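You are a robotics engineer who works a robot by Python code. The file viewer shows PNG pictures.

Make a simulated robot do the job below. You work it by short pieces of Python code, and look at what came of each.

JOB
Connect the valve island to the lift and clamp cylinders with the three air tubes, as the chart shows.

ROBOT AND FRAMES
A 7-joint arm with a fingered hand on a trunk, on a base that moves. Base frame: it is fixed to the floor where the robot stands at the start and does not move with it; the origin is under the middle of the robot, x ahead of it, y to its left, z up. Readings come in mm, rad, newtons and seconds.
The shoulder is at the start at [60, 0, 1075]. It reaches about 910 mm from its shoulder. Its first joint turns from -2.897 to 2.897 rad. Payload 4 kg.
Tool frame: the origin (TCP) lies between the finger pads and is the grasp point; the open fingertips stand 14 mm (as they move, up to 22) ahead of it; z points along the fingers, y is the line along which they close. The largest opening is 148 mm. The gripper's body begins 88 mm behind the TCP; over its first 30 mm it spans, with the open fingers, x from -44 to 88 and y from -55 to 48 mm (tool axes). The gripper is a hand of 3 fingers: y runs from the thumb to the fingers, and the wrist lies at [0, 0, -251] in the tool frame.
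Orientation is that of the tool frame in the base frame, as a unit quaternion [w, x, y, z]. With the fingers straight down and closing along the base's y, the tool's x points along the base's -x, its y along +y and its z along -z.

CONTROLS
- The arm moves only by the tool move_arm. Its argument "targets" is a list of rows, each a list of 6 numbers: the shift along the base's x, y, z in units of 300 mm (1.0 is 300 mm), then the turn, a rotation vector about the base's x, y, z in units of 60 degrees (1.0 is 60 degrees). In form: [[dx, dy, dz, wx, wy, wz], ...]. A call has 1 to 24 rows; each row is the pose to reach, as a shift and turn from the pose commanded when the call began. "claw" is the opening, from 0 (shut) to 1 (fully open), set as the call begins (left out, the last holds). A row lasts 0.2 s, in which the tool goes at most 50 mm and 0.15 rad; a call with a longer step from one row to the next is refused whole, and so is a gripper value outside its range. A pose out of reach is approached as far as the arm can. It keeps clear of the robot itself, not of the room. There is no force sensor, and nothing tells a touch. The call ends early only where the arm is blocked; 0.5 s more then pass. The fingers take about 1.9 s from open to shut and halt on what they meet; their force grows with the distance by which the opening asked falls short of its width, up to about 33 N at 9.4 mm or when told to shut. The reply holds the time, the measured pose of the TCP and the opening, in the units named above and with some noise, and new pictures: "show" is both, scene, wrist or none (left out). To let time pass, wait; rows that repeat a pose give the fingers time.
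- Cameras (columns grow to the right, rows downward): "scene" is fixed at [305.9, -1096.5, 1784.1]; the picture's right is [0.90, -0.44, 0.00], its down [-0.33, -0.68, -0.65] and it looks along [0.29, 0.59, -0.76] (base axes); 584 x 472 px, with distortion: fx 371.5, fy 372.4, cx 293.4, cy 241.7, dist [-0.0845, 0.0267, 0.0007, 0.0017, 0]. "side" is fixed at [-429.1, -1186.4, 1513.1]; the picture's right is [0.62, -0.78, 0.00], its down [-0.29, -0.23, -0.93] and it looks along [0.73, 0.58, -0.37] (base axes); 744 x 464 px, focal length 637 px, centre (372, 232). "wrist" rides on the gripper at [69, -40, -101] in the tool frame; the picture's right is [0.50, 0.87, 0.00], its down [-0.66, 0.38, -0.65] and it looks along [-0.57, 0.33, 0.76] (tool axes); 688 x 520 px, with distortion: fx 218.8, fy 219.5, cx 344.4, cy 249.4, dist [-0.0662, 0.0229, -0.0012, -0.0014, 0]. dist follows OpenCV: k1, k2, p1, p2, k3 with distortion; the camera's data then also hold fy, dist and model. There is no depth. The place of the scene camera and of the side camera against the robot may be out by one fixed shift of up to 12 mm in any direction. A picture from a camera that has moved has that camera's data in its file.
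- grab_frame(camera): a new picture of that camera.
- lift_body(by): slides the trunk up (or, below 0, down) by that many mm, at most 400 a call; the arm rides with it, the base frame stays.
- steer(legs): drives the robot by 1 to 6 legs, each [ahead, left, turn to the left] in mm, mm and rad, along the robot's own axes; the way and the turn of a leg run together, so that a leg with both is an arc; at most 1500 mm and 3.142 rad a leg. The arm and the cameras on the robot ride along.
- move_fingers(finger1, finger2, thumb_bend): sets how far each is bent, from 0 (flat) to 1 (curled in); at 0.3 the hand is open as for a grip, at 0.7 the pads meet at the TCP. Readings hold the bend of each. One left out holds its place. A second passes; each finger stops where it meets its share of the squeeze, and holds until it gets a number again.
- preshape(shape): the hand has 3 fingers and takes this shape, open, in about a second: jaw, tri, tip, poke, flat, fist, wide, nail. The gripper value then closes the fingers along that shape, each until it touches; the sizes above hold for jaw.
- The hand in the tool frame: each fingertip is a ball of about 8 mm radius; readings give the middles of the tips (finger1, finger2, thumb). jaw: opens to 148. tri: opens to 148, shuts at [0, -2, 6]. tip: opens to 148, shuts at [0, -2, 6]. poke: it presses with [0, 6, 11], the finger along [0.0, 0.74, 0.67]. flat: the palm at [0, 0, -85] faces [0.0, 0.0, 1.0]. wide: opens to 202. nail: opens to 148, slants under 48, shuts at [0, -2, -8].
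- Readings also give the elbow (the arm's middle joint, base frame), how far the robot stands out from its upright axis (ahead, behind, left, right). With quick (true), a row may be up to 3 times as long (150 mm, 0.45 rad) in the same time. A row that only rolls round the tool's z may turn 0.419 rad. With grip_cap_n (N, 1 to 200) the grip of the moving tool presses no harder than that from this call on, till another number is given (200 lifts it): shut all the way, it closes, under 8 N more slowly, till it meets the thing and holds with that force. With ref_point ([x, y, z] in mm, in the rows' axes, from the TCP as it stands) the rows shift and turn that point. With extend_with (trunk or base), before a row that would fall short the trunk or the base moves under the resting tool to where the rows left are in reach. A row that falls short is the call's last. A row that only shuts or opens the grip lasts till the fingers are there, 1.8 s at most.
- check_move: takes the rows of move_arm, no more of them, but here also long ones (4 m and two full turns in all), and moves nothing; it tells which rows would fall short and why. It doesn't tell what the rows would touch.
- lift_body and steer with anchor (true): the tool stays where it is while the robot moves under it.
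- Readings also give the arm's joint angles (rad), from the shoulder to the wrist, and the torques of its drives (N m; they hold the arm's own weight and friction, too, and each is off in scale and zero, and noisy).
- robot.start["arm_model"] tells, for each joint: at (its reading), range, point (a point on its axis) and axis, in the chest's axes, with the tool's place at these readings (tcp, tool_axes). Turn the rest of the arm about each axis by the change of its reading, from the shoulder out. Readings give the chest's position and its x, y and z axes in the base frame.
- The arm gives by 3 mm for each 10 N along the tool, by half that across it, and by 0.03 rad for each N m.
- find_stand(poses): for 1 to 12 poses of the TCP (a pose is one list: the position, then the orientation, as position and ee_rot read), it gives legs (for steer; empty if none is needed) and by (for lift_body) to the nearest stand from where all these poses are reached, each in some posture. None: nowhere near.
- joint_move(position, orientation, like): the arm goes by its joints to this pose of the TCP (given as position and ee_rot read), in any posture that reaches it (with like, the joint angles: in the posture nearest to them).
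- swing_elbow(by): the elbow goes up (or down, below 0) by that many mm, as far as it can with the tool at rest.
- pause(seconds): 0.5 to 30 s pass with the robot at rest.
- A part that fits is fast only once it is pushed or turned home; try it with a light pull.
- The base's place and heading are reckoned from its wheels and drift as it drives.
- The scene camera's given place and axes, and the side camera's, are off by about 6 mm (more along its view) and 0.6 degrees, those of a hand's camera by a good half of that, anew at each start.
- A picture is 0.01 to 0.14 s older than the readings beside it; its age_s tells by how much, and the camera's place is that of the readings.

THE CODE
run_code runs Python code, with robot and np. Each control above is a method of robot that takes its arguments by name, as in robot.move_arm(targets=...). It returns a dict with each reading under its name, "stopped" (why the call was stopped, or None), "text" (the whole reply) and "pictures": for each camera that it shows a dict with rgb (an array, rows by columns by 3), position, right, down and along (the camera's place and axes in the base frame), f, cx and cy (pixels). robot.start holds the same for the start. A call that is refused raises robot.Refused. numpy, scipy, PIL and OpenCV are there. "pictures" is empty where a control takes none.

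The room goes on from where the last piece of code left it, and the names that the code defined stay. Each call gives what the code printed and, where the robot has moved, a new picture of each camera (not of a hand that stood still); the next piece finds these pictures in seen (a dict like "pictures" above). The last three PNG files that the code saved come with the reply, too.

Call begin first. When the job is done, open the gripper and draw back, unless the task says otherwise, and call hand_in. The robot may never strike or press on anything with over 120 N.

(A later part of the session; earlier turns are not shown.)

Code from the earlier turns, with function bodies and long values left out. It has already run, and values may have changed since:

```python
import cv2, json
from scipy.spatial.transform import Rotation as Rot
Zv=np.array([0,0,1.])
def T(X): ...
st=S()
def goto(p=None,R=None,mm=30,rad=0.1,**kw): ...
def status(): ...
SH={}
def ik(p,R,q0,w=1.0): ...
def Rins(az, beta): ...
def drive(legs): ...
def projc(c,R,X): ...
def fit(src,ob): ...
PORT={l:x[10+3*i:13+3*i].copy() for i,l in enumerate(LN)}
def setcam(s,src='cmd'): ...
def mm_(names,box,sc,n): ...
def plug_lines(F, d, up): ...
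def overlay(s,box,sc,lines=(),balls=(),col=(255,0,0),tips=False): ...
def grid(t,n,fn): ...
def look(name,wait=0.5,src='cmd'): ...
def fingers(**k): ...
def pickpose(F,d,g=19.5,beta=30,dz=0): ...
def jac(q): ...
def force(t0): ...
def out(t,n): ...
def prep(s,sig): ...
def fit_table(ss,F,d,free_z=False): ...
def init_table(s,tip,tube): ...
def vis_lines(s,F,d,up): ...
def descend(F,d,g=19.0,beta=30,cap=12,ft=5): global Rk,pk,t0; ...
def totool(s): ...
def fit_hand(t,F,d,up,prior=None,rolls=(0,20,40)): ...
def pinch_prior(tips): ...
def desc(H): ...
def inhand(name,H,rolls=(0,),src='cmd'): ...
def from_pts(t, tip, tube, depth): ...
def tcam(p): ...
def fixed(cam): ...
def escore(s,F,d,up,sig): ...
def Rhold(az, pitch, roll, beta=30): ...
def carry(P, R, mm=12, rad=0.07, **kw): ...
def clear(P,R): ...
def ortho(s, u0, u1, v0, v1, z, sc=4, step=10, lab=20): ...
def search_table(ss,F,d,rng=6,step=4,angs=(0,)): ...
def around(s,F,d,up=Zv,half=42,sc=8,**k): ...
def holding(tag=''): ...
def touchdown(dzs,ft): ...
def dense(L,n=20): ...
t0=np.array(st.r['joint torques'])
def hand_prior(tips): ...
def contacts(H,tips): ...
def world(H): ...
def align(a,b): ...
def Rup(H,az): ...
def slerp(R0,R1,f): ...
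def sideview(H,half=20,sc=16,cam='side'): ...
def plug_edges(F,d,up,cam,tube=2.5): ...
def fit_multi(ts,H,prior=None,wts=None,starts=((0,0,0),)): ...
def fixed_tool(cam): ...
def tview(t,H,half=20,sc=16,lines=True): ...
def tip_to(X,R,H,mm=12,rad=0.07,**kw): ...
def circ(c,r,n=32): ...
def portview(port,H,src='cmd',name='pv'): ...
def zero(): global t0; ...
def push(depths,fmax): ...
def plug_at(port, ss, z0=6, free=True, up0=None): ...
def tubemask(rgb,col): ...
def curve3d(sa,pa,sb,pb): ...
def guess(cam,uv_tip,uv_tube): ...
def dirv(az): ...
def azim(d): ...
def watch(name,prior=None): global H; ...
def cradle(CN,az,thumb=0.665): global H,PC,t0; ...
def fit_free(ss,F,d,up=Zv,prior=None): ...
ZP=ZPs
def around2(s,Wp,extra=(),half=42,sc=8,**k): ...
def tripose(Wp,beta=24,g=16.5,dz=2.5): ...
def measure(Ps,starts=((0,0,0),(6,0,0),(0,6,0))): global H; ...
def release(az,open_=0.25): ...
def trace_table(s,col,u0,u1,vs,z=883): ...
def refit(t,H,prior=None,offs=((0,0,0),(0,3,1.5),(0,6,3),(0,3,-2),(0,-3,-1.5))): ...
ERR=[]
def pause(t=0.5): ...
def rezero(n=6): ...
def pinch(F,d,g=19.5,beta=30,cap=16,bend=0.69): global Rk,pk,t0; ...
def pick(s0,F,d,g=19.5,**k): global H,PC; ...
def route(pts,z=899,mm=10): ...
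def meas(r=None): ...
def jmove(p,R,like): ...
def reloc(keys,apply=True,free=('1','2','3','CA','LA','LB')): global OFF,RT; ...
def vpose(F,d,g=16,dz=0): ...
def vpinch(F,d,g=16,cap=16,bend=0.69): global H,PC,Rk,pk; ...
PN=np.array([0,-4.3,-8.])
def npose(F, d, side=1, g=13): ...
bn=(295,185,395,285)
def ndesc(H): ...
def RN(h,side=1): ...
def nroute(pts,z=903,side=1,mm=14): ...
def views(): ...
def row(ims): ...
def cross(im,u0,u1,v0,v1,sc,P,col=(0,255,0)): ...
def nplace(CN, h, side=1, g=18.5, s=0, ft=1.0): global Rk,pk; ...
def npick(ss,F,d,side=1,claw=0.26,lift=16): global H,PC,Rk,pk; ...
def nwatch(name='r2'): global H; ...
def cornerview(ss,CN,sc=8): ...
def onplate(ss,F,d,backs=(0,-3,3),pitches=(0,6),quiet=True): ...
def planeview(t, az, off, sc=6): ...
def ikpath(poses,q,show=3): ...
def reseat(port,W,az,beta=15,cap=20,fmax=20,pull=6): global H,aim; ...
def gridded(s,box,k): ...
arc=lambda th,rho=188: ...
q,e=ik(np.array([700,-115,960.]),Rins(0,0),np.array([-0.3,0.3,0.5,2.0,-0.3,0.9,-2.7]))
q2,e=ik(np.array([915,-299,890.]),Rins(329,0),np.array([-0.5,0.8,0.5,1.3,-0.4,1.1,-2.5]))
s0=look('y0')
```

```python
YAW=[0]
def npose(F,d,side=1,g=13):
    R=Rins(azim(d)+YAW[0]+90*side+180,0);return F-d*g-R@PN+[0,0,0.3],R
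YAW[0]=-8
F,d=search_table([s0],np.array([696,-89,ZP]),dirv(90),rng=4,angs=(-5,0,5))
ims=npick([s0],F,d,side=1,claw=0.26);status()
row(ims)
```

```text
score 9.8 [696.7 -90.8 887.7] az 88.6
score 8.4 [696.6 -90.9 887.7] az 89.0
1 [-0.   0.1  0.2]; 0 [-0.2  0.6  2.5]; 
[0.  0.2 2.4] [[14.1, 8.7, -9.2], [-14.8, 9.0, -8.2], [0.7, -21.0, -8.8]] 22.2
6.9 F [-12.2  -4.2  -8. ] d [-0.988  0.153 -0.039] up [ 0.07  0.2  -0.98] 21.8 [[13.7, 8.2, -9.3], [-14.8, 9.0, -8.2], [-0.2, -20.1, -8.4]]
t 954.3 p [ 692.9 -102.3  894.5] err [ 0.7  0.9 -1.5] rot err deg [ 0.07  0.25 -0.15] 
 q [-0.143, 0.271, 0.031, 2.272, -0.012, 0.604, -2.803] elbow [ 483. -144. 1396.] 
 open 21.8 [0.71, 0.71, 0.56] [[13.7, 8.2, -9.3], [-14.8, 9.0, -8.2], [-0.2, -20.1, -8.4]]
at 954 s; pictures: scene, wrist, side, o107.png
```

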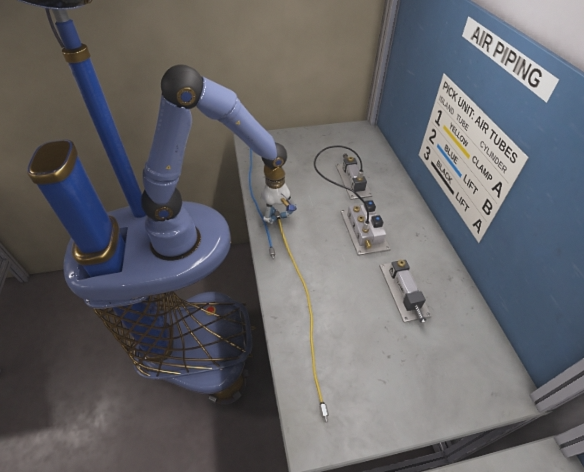

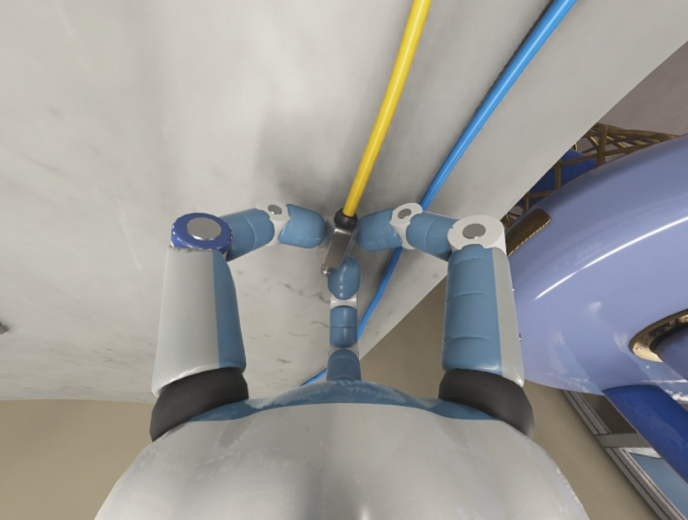

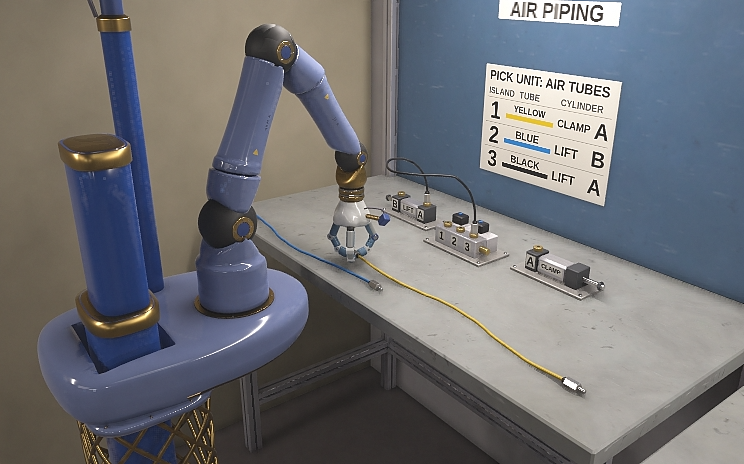

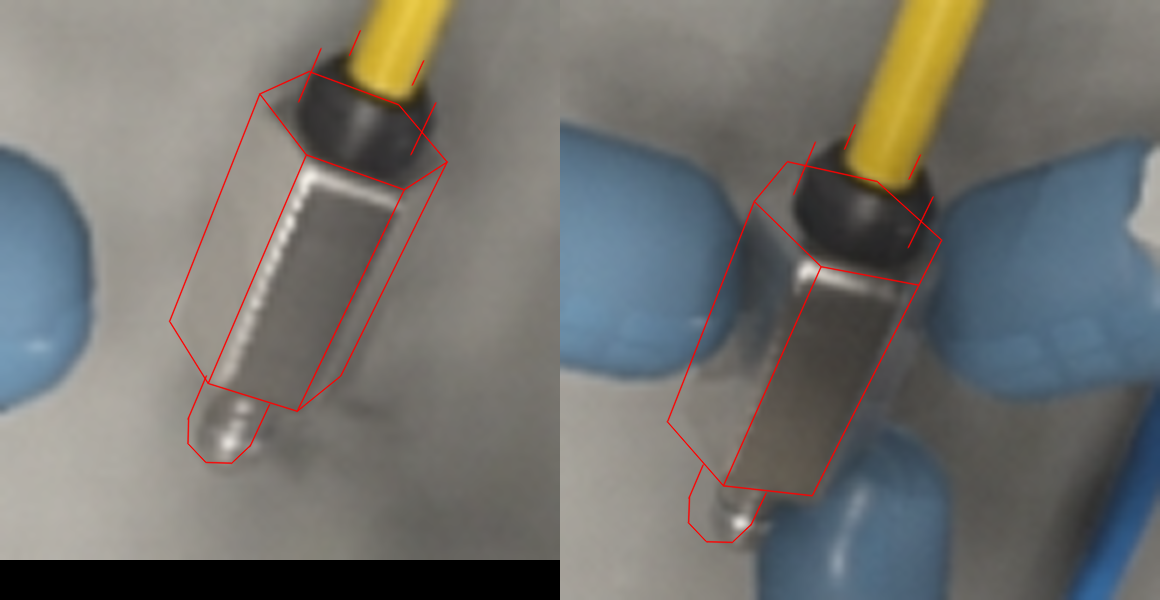

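```python
def wide():
    a=fixed('scene')['rgb'][120:450,220:470];b=fixed('side')['rgb'][150:440,310:640]
    return [cv2.resize(a,None,fx=2.4,fy=2.4,interpolation=cv2.INTER_CUBIC),cv2.resize(b,None,fx=2.73,fy=2.73,interpolation=cv2.INTER_CUBIC)]
nroute([(740,-125,65),(790,-190,45),(815,-270,35),(830,-350,35)],z=905,mm=16);row(wide())
nroute([(840,-420,45)],z=905,mm=16);row(wide());status()
```

```text
(740, -125, 65) 21.8; (790, -190, 45) 21.6; (815, -270, 35) 21.4; (830, -350, 35) 21.4; 
(840, -420, 45) 21.4; 
t 962.8 p [ 836.4 -416.9  896.6] err [-0.5  0.1 -0.4] rot err deg [-0.06  0.1  -0.13] 
 q [0.449, 0.742, -0.065, 1.436, 0.052, 0.965, -2.885] elbow [ 585. -272. 1304.] 
 open 21.4 [0.71, 0.71, 0.56] [[14.8, 8.1, -8.5], [-14.8, 9.0, -8.2], [-0.2, -20.1, -8.4]]
at 964 s; pictures: scene, wrist, side, o108.png, o109.png
```

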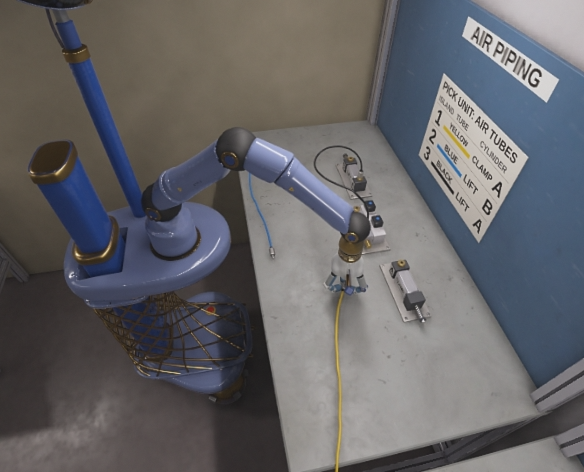

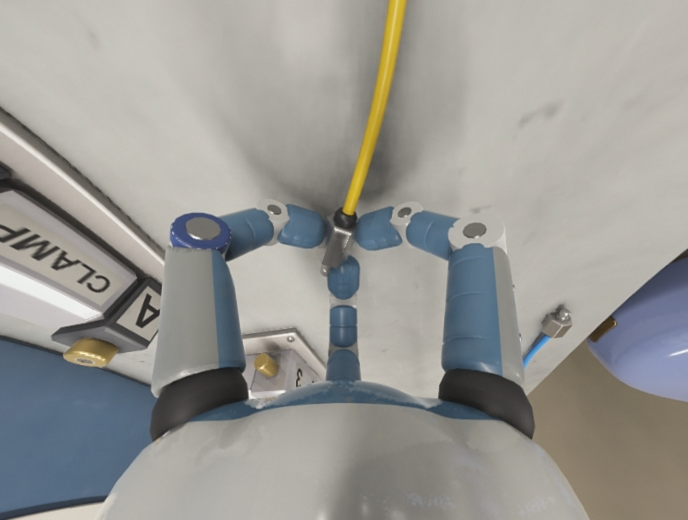

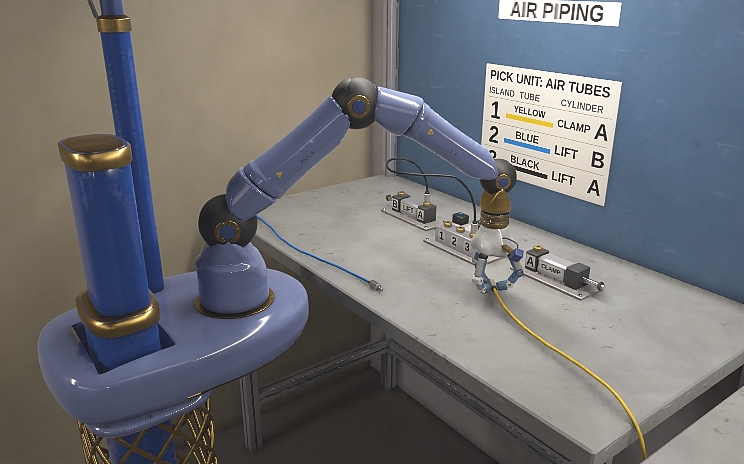

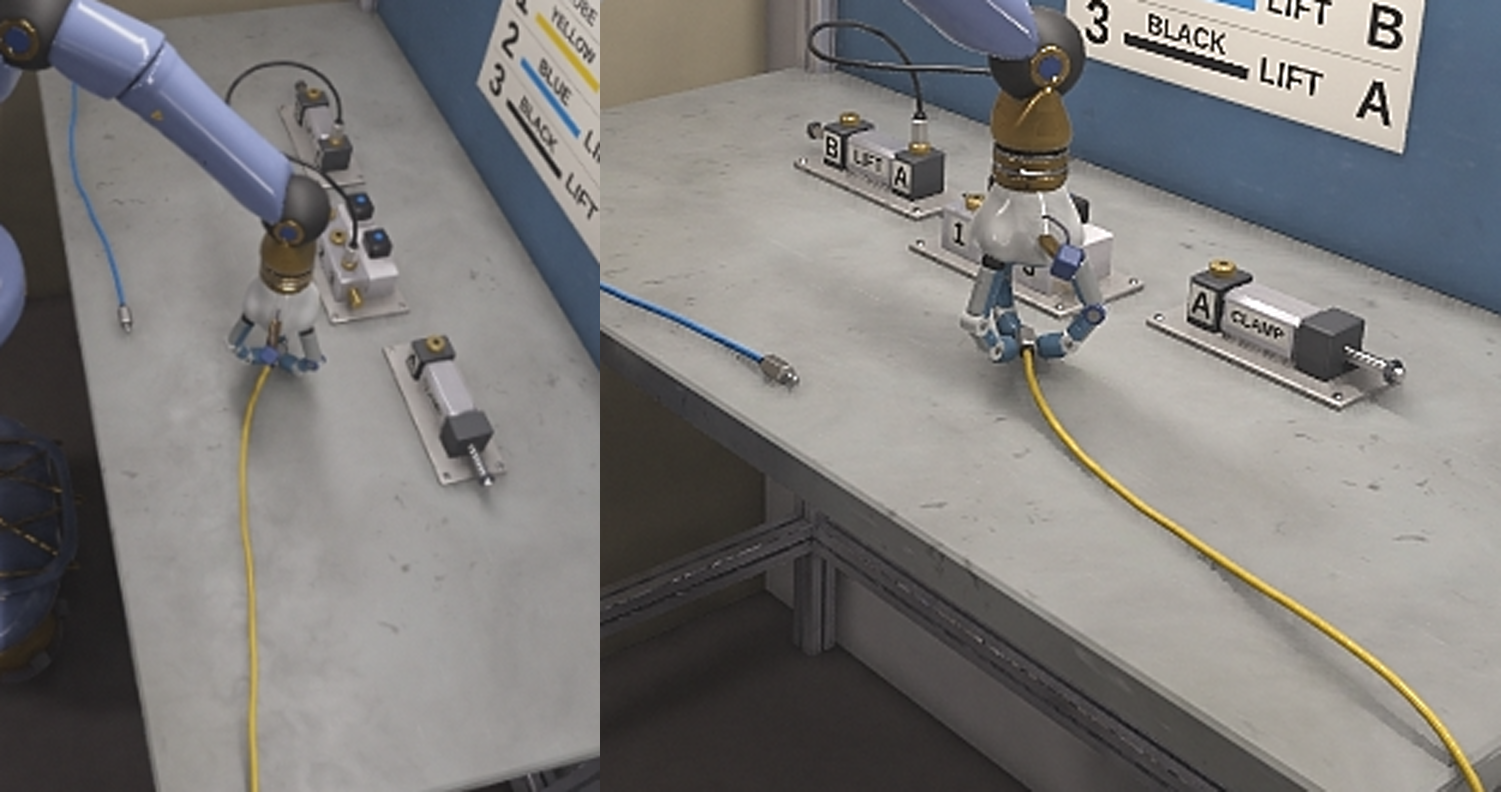

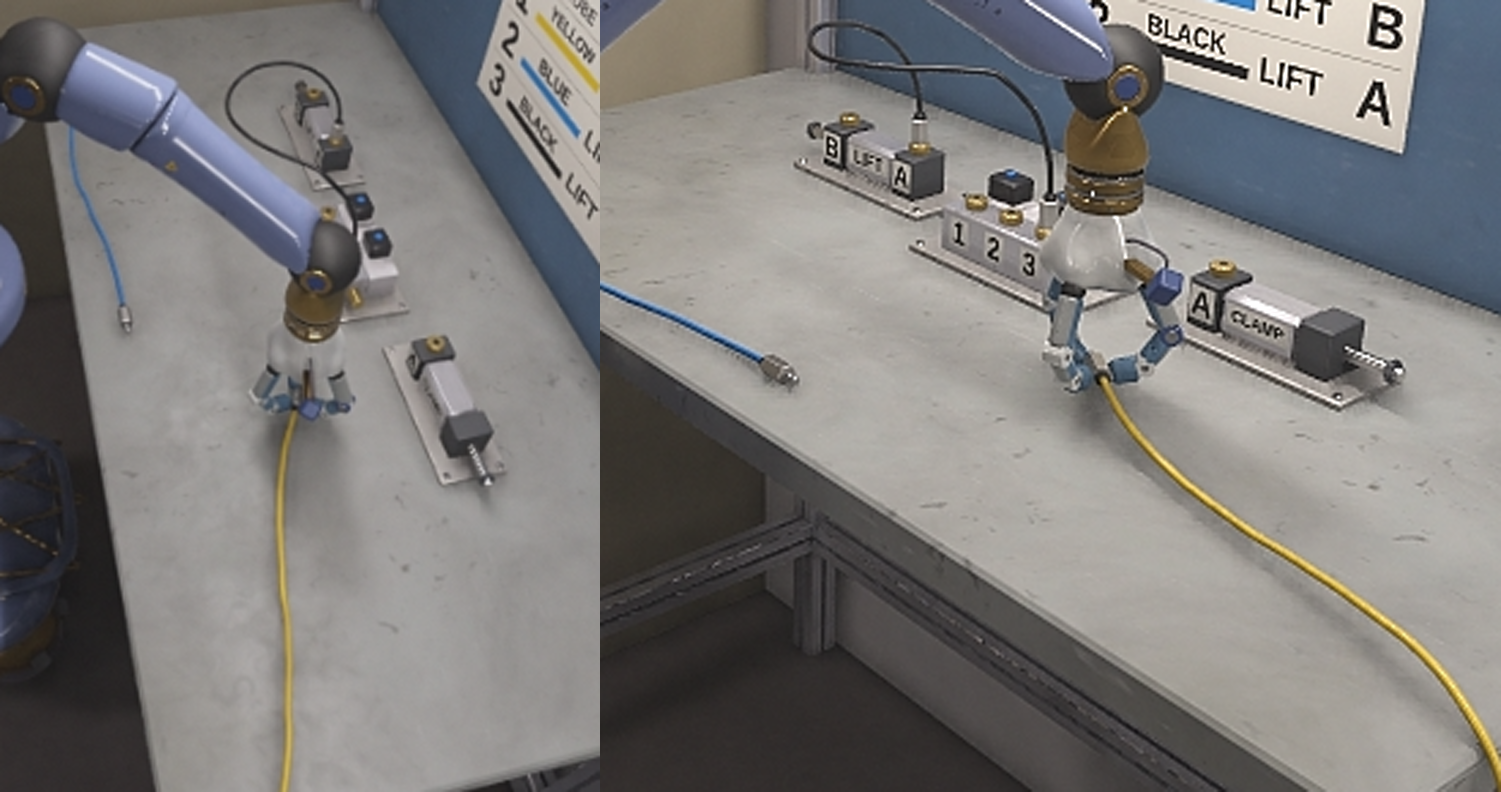

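```python
zero()
for p in [(835,-370,50),(820,-320,55),(800,-270,60),(775,-220,65)]:
    nroute([p],z=905,mm=8);pause()
row(wide())
nroute([(755,-160,70),(745,-100,75),(740,-50,75)],z=903,mm=10);pause()
row(wide());status()
```

```text
(835, -370, 50) 22.0; 
(820, -320, 55) 22.0; 
(800, -270, 60) 22.0; 
(775, -220, 65) 20.2; 
(755, -160, 70) 0.0; grip lost?
t 979.5 p [ 749.8 -159.5  893.4] err [-1.2 -1.  -1.6] rot err deg [-0.32  0.01  0.13] 
 q [0.131, 0.389, 0.164, 2.086, -0.108, 0.674, -2.693] elbow [ 519. -179. 1377.] 
 open 0.0 [0.74, 0.74, 0.64] [[6.6, 3.3, -6.9], [-6.4, 3.0, -7.0], [-0.9, -7.1, -7.7]]
at 980 s; pictures: scene, wrist, side, o110.png, o111.png
```

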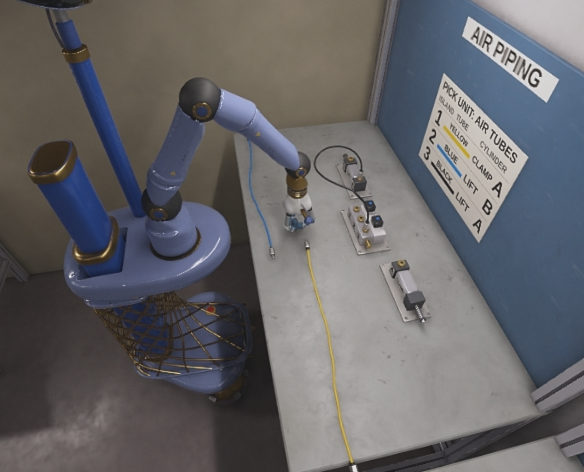

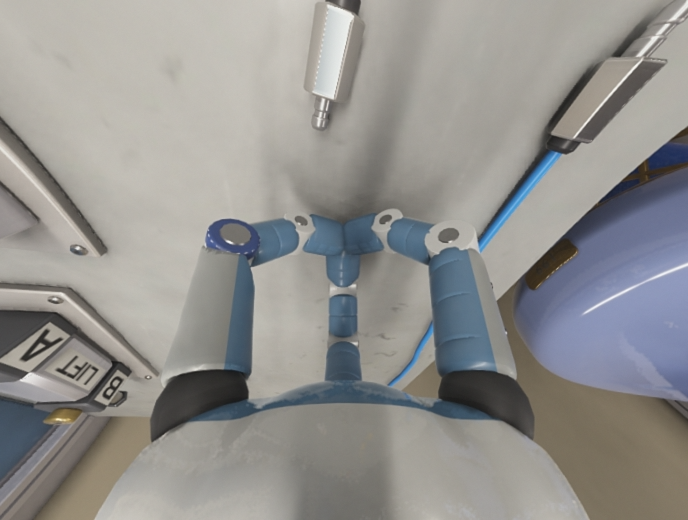

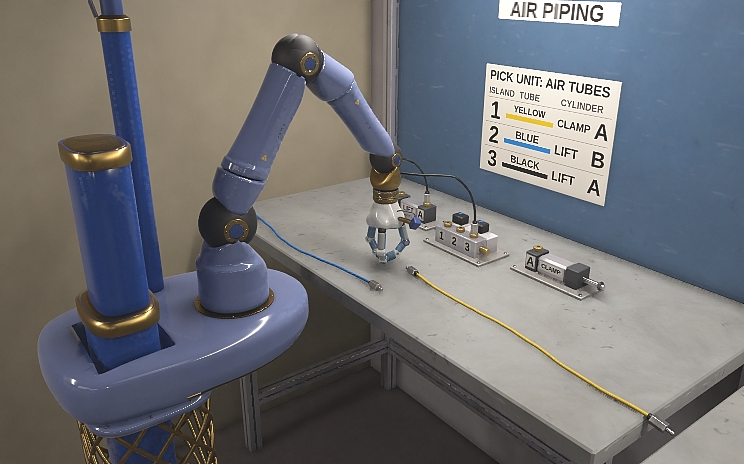

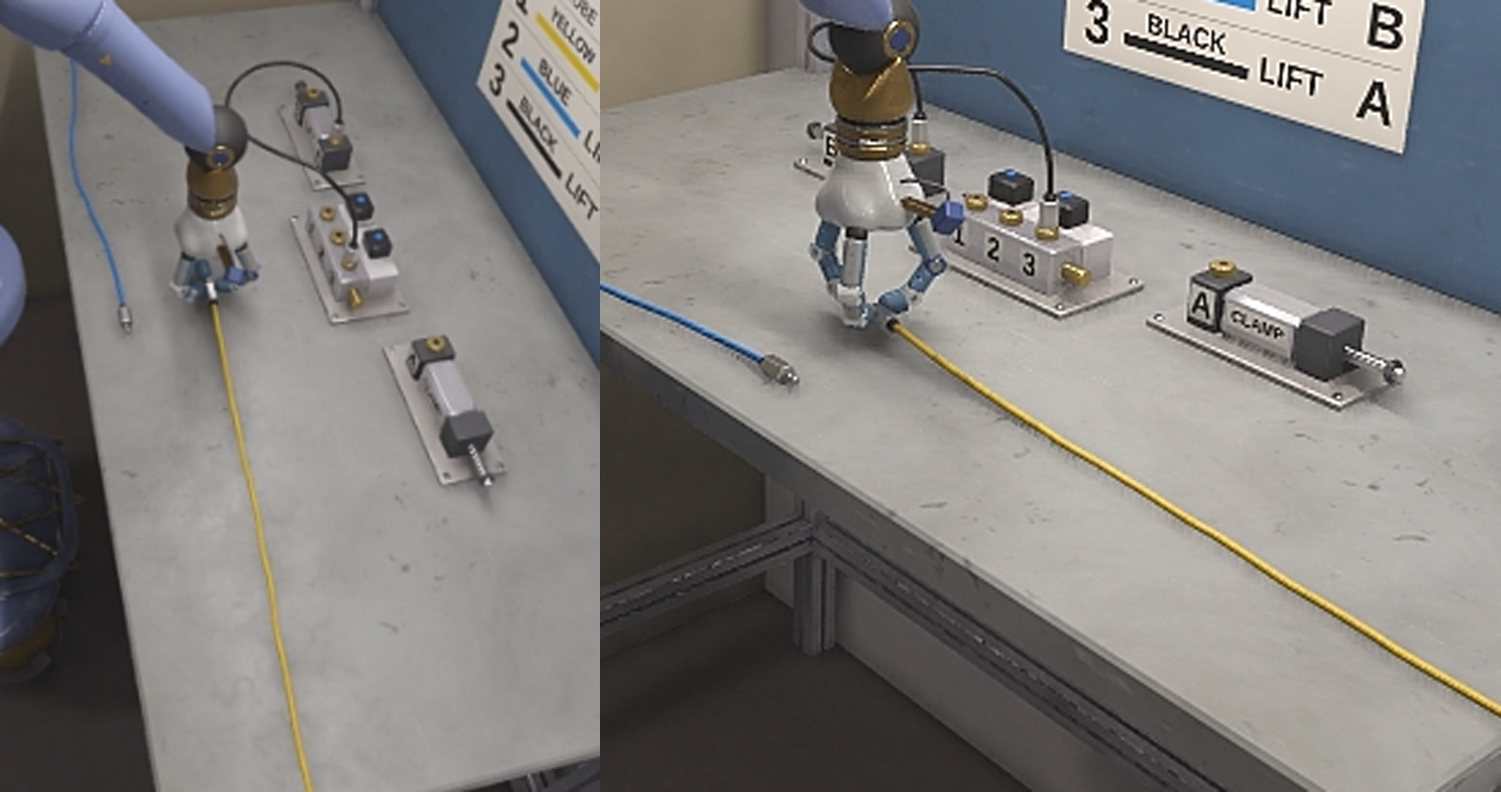

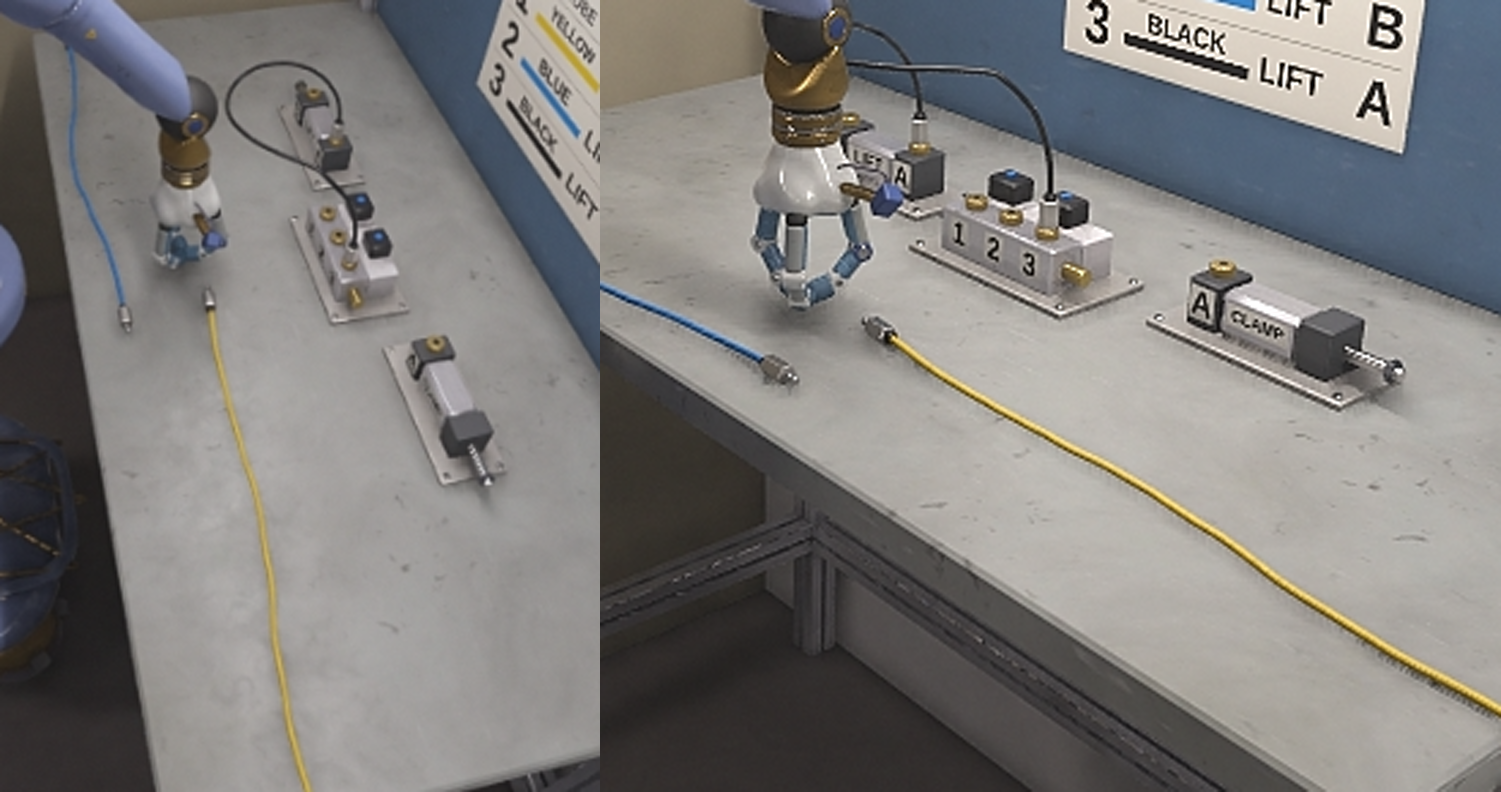

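```python
goto(st.p+[0,0,60],mm=20,claw=0.3)
goto([740,-200,975],Rins(270,0),mm=25,rad=0.14);goto([730,-220,990],Rins(200,0),mm=25,rad=0.14)
drive([[0,-300,0]]);print(T(st.r['chest position']).round(1))
jmove([750,-700,985],Rins(170,5),[-0.5,0.5,0,1.6,0,1.0,-0.4]);status()
goto([755,-790,960],Rins(170,0),mm=25);pause();pause();pause();rezero(3);s0=look('y0')
row([ortho(s0,680,860,-920,-700,883,4)]+wide())
```

```text
None [169.7, -525.4, -0.263]
[ 299.6 -466.6 1077.9]
t 989.1 p [ 751.4 -700.5  985.1] err [1.4 0.5 0.3] rot err deg [-0.07  0.02  0.16] 
 q [0.178, 0.367, -0.463, 1.82, 0.248, 0.923, -0.585] elbow [ 503. -512. 1382.] 
 open 46.8 [0.62, 0.62, 0.51] [[26.3, 15.5, -7.5], [-25.6, 14.6, -8.4], [0.5, -30.0, -8.5]]
rezero [ 0.21 -0.39 -1.77  0.25 -0.1   0.23]
at 992 s; pictures: scene, wrist, side, o112.png
```

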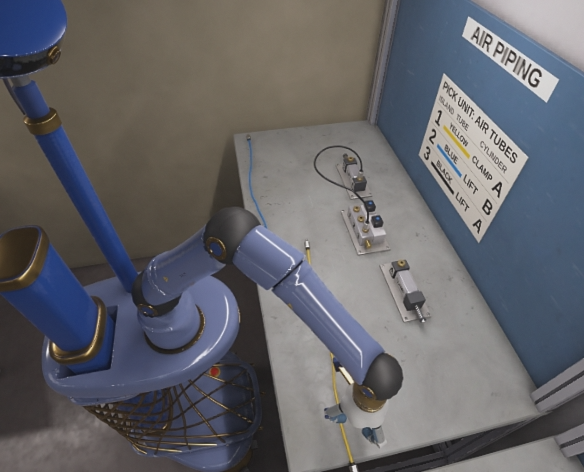

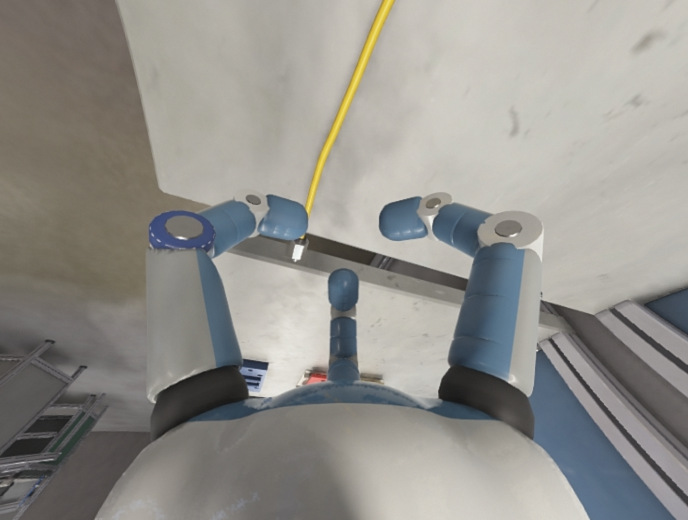

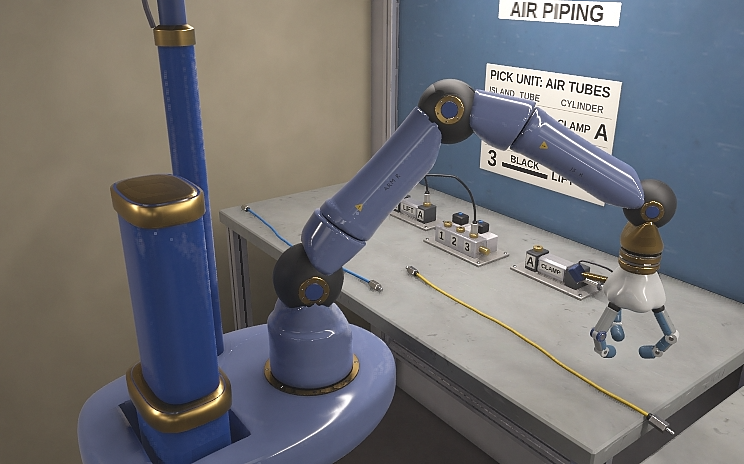

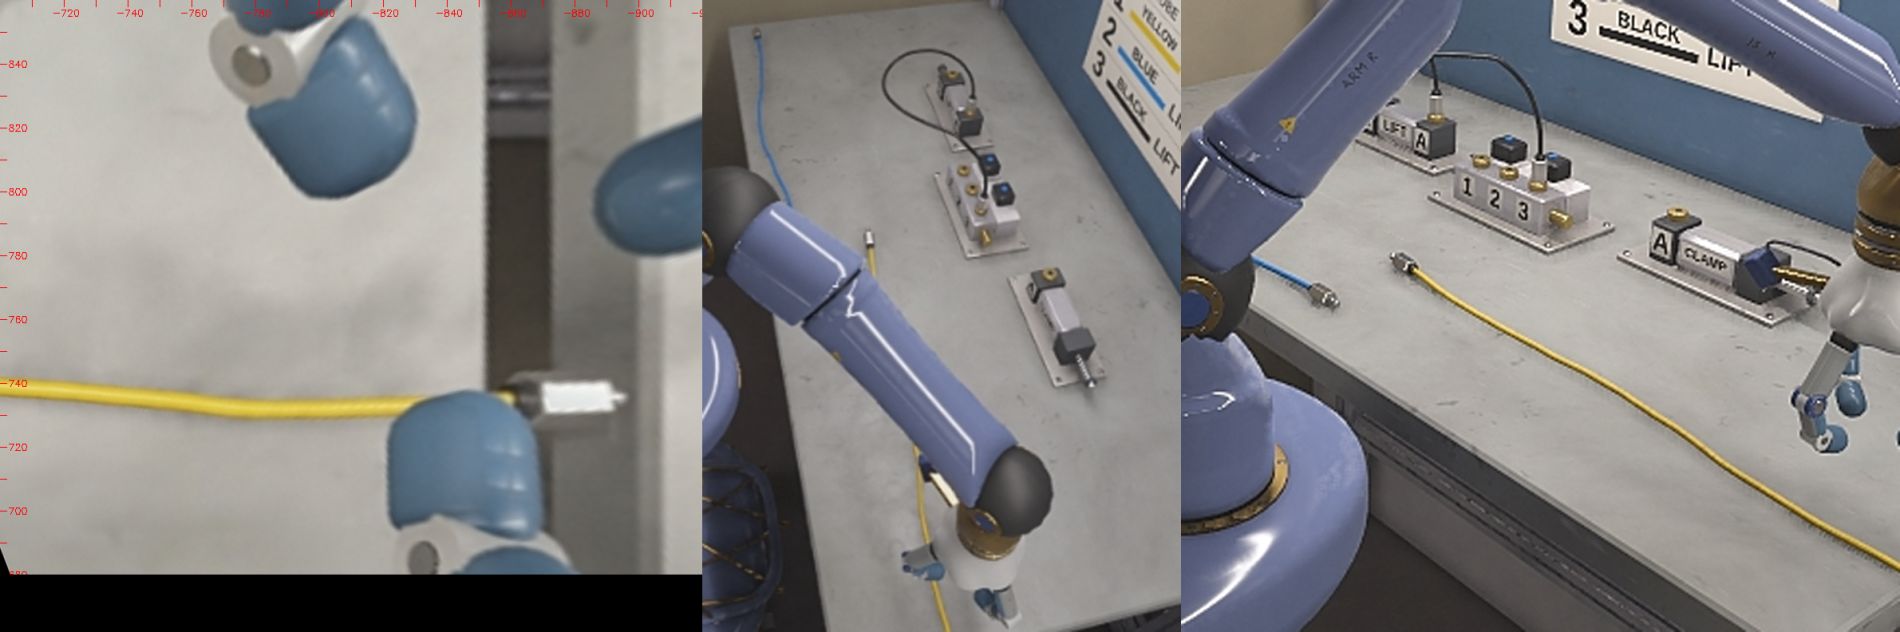

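```python
goto([738,-865,935],Rins(180,15),mm=20);s1=look('y1')
goto([735,-880,915],Rins(180,35),mm=15);s2=look('y2');status()
import io,contextlib
def fitany(ss,F,d,offs,rolls=(0,20,40),prior=None):
    c=[]
    for o in offs:
        for ro in rolls:
            up=Rot.from_rotvec(d*np.radians(ro)).apply(Zv)
            with contextlib.redirect_stdout(io.StringIO()): W=fit_free(ss,F+o,d,up,prior)
            c.append((sum(escore(s,*W,0.7) for s in ss)/len(ss),W))
    c.sort(key=lambda a:-a[0])
    for sc,W in c[:3]: print(round(sc,2),W[0].round(1),W[1].round(3),W[2].round(2),'az',round(azim(W[1]),1))
    return c[0][1]
d0=np.array([0.02,-0.98,-0.15]);d0/=np.linalg.norm(d0)
W=fitany([s0,s1,s2],np.array([735.5,-889,877.]),d0,[(0,0,0),(0,4,2),(0,-3,-3)])
row([around(s,*W,half=40,sc=7) for s in (s0,s1,s2)])
```

```text
t 996.2 p [ 736.  -879.4  918. ] err [1.  0.6 3. ] rot err deg [ 0.1   0.06 -0.37] 
 q [1.037, 0.614, -0.023, 1.763, 0.956, 0.672, -1.796] elbow [ 470. -659. 1334.] 
 open 46.8 [0.62, 0.62, 0.51] [[26.3, 15.5, -7.5], [-25.6, 14.6, -8.4], [0.5, -30.0, -8.5]]
9.83 [ 736.1 -892.2  872.8] [ 0.034 -0.983 -0.183] [ 0.03 -0.18  0.98] az -88.0
9.83 [ 736.1 -892.2  872.8] [ 0.034 -0.983 -0.183] [ 0.03 -0.18  0.98] az -88.0
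9.83 [ 736.1 -892.2  872.8] [ 0.034 -0.983 -0.183] [ 0.03 -0.18  0.98] az -88.0
at 996 s; pictures: scene, wrist, side, o113.png
```

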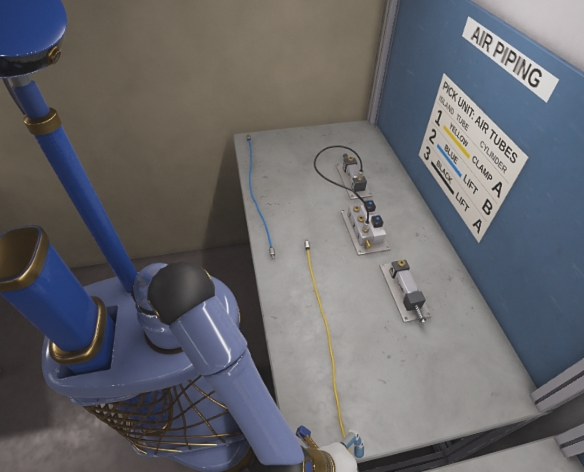

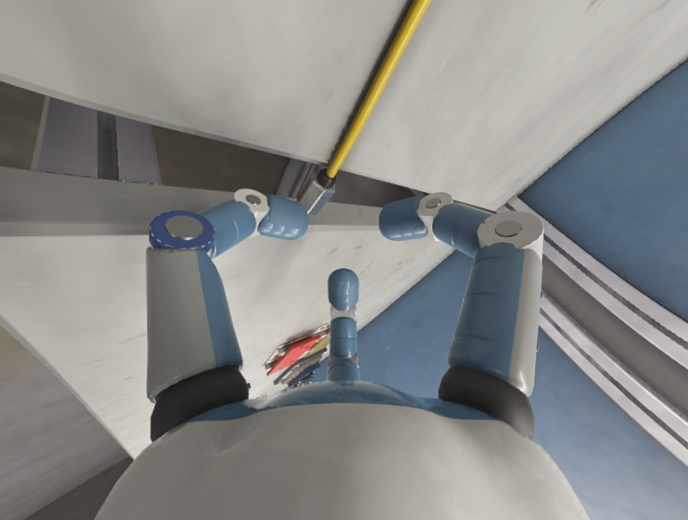

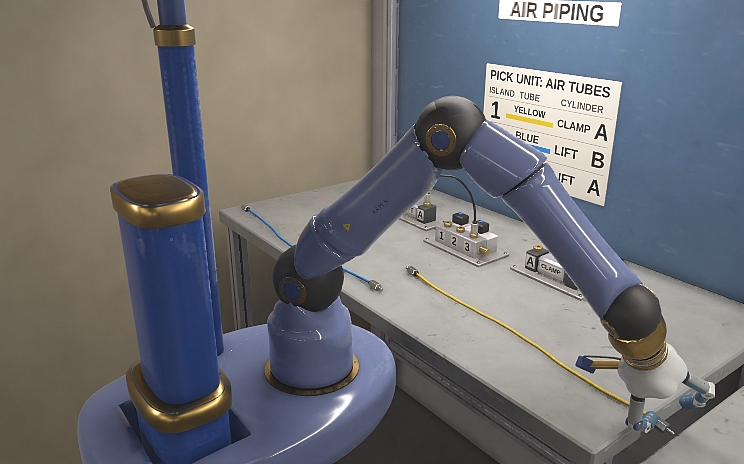

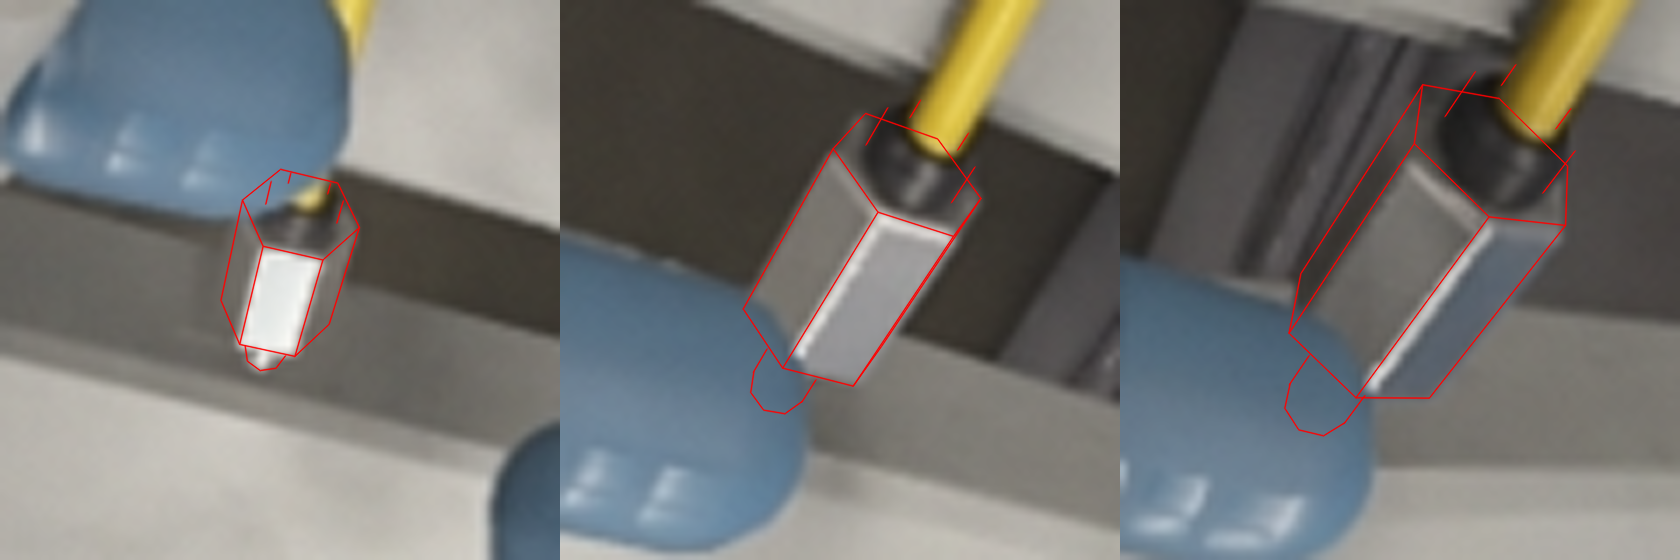

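```python
Cq=W[0]-W[1]*13;Rk=Rins(182,45);pk=Cq-Rk@PN+[0,0,2.5]
goto(pk-Rk[:,2]*28,Rk,mm=8);zero()
for b in (20,13,8,4,2,0):
    goto(pk-Rk[:,2]*b,Rk,mm=5);pause();f=force(t0);print(b,f.round(1),end='; ')
    if np.linalg.norm(f)>1.8: break
t_a=totool(look('r0'));row([overlay(t_a,(265,155,425,315),4,tips=True)])
print(b,(meas()[0]-st.p).round(1))
```

```text
20 [ 0.2 -0.  -0.1]; 13 [ 0.  -0.2 -0.4]; 8 [ 0.2 -0.2 -0.4]; 4 [ 0.6 -0.4 -0.6]; 2 [ 0.3 -0.2 -0.4]; 0 [ 0.6 -0.2 -1. ]; 0 [-0.5  1.6  1.6]
at 1005 s; pictures: scene, wrist, side, o114.png
```

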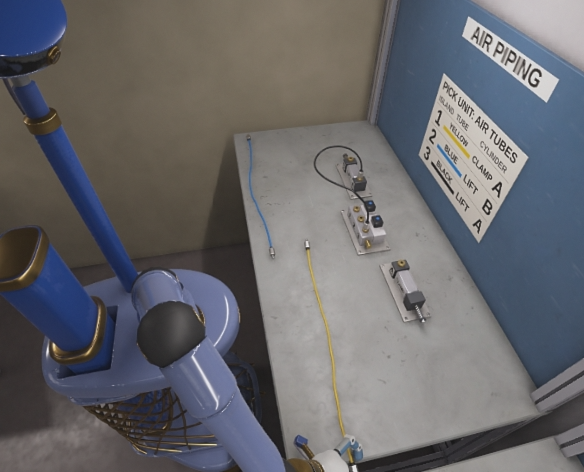

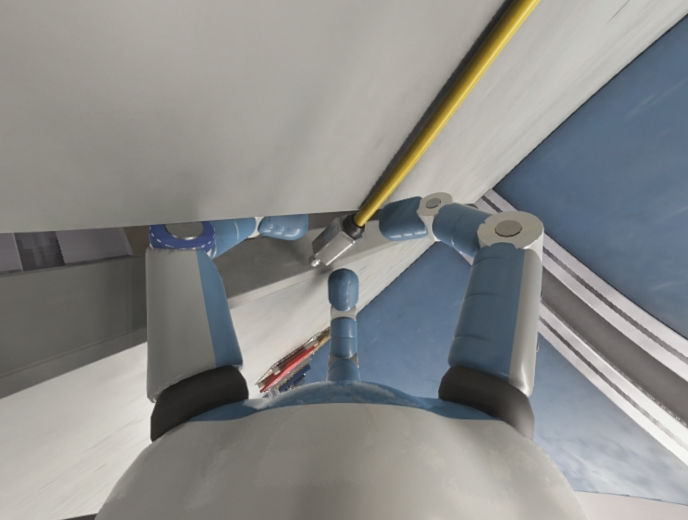

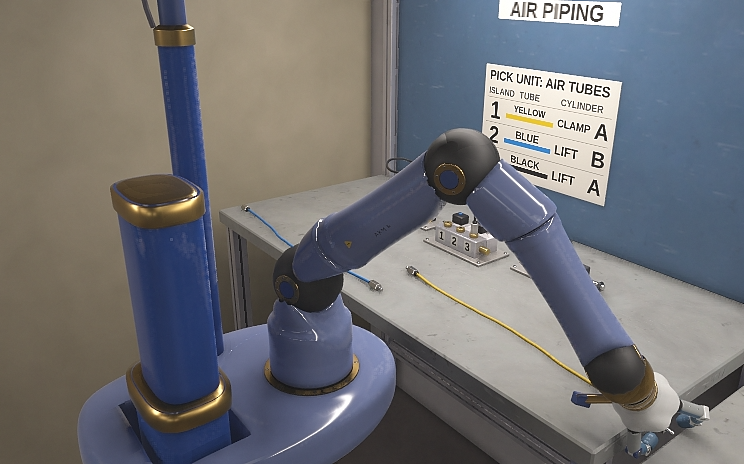

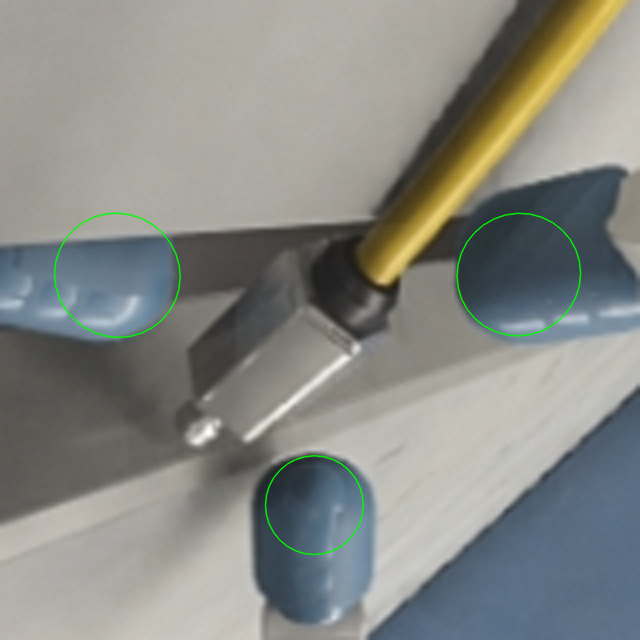

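```python
s3=SH['r0'];W=fitany([s2,s3],W[0],W[1],[(0,0,0),(0,2,2),(0,-2,-2)],rolls=(0,))
c=st.R.T@(W[0]-W[1]*13-st.p);print('centre in tool',c.round(1),'d',(st.R.T@W[1]).round(2))
e=c-PN;e[1]=np.clip(e[1],-1,3);print(e.round(1))
if np.linalg.norm(e)<6:
    goto(st.p+st.R@(e*[1,0,1]),mm=2);zero()
    goto(claw=0.0,grip_cap_n=5);pause(1.0);print(force(t0).round(1),st.r['fingertips'],st.r['opening'])
    t_b=totool(look('r1'))
    goto(st.p+[0,0,12],mm=4);pause();print(force(t0).round(1),st.r['fingertips'],st.r['opening'])
    H=(np.array([-13.,-3.5,-9.]),np.array([-1.,0,0]),st.R.T@Zv)
    row([overlay(t_b,bn,6,tips=True),nwatch()])
```

```text
9.34 [ 735.1 -890.7  874. ] [ 0.045 -0.98  -0.194] [ 0.16 -0.18  0.97] az -87.4
9.3 [ 736.1 -891.5  873.3] [ 0.037 -0.982 -0.187] [ 0.12 -0.18  0.98] az -87.8
9.07 [ 736.5 -891.9  873.1] [ 0.069 -0.978 -0.198] [ 0.11 -0.19  0.98] az -86.0
centre in tool [ 1.6 -5.9 -7.9] d [-0.98 -0.13  0.14]
[ 1.6 -1.   0.1]
[-0.1  0.   0.1] [[14.2, 7.5, -8.8], [-13.0, 8.3, -8.7], [0.5, -20.1, -7.8]] 19.5
[-0.4  0.3  0.1] [[13.0, 7.9, -9.2], [-11.6, 7.0, -9.8], [-0.4, -19.3, -8.3]] 18.7
10.3 F [-12.6 -10.8  -8.3] d [-0.98  -0.134  0.15 ] up [-0.2   0.81 -0.55] 18.7 [[13.0, 7.9, -9.2], [-11.6, 7.0, -9.8], [-0.4, -19.3, -8.3]]
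at 1012 s; pictures: scene, wrist, side, o115.png
```

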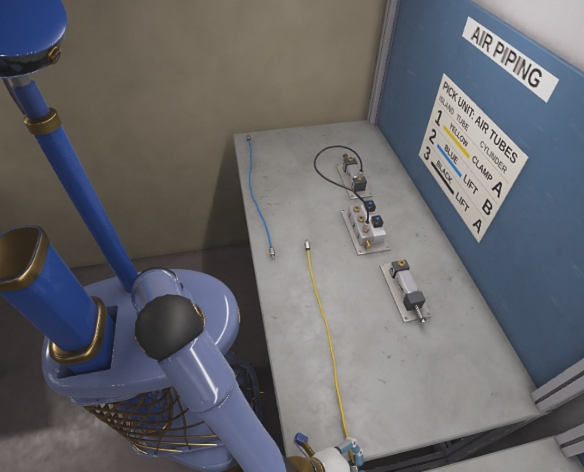

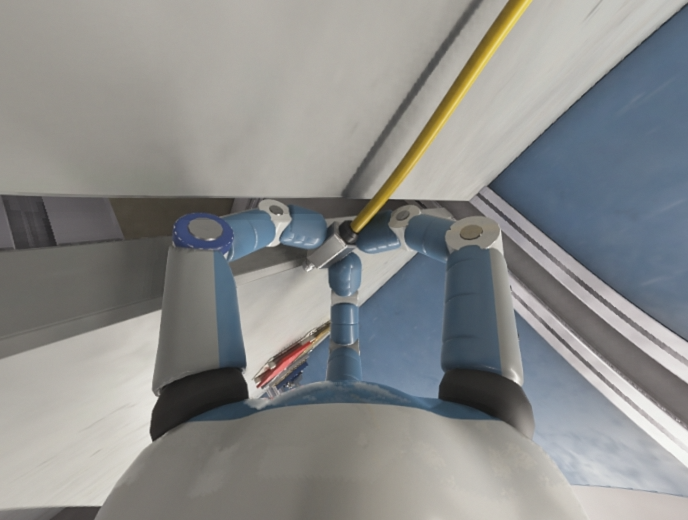

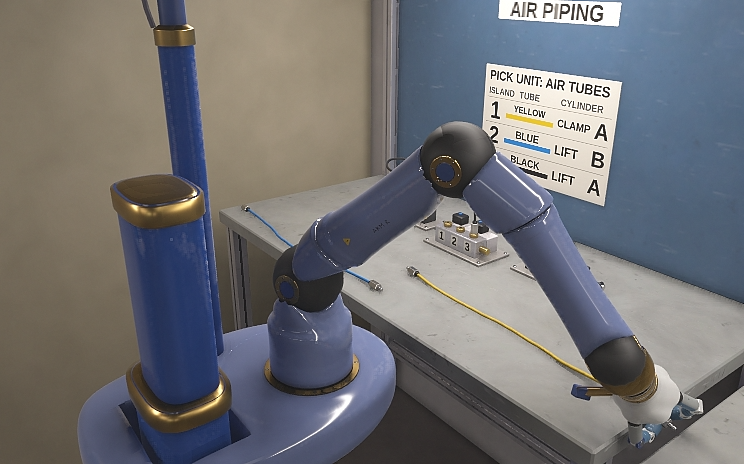

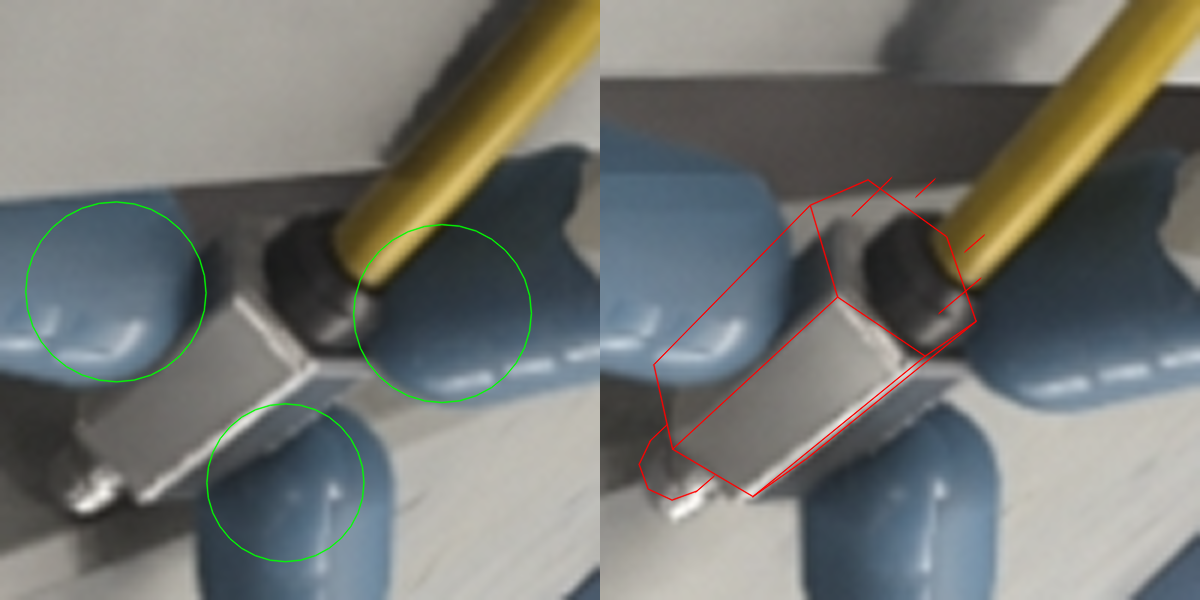

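```python
PC=PN.copy();P0=st.p+st.R@PC
carry([P0[0],P0[1],900],Rins(182,30),mm=5,rad=0.05);print(st.r['opening'])
carry([P0[0],P0[1],908],Rins(182,5),mm=5,rad=0.06);print(st.r['opening'])
carry([738,-800,906],Rins(182,0),mm=10);print(st.r['opening'])
carry([742,-730,903],Rins(184,0),mm=10)
H=(H[0],H[1],np.array([0,0,-1.]));ims=[nwatch()]
row(ims+wide())
```

```text
18.7
18.6
18.6
8.5 F [-13.5 -11.9  -9.2] d [-0.977 -0.175  0.118] up [-0.1  -0.09 -0.99] 18.6 [[11.9, 8.5, -9.3], [-10.8, 7.5, -9.6], [-0.1, -19.5, -7.9]]
at 1020 s; pictures: scene, wrist, side, o116.png
```

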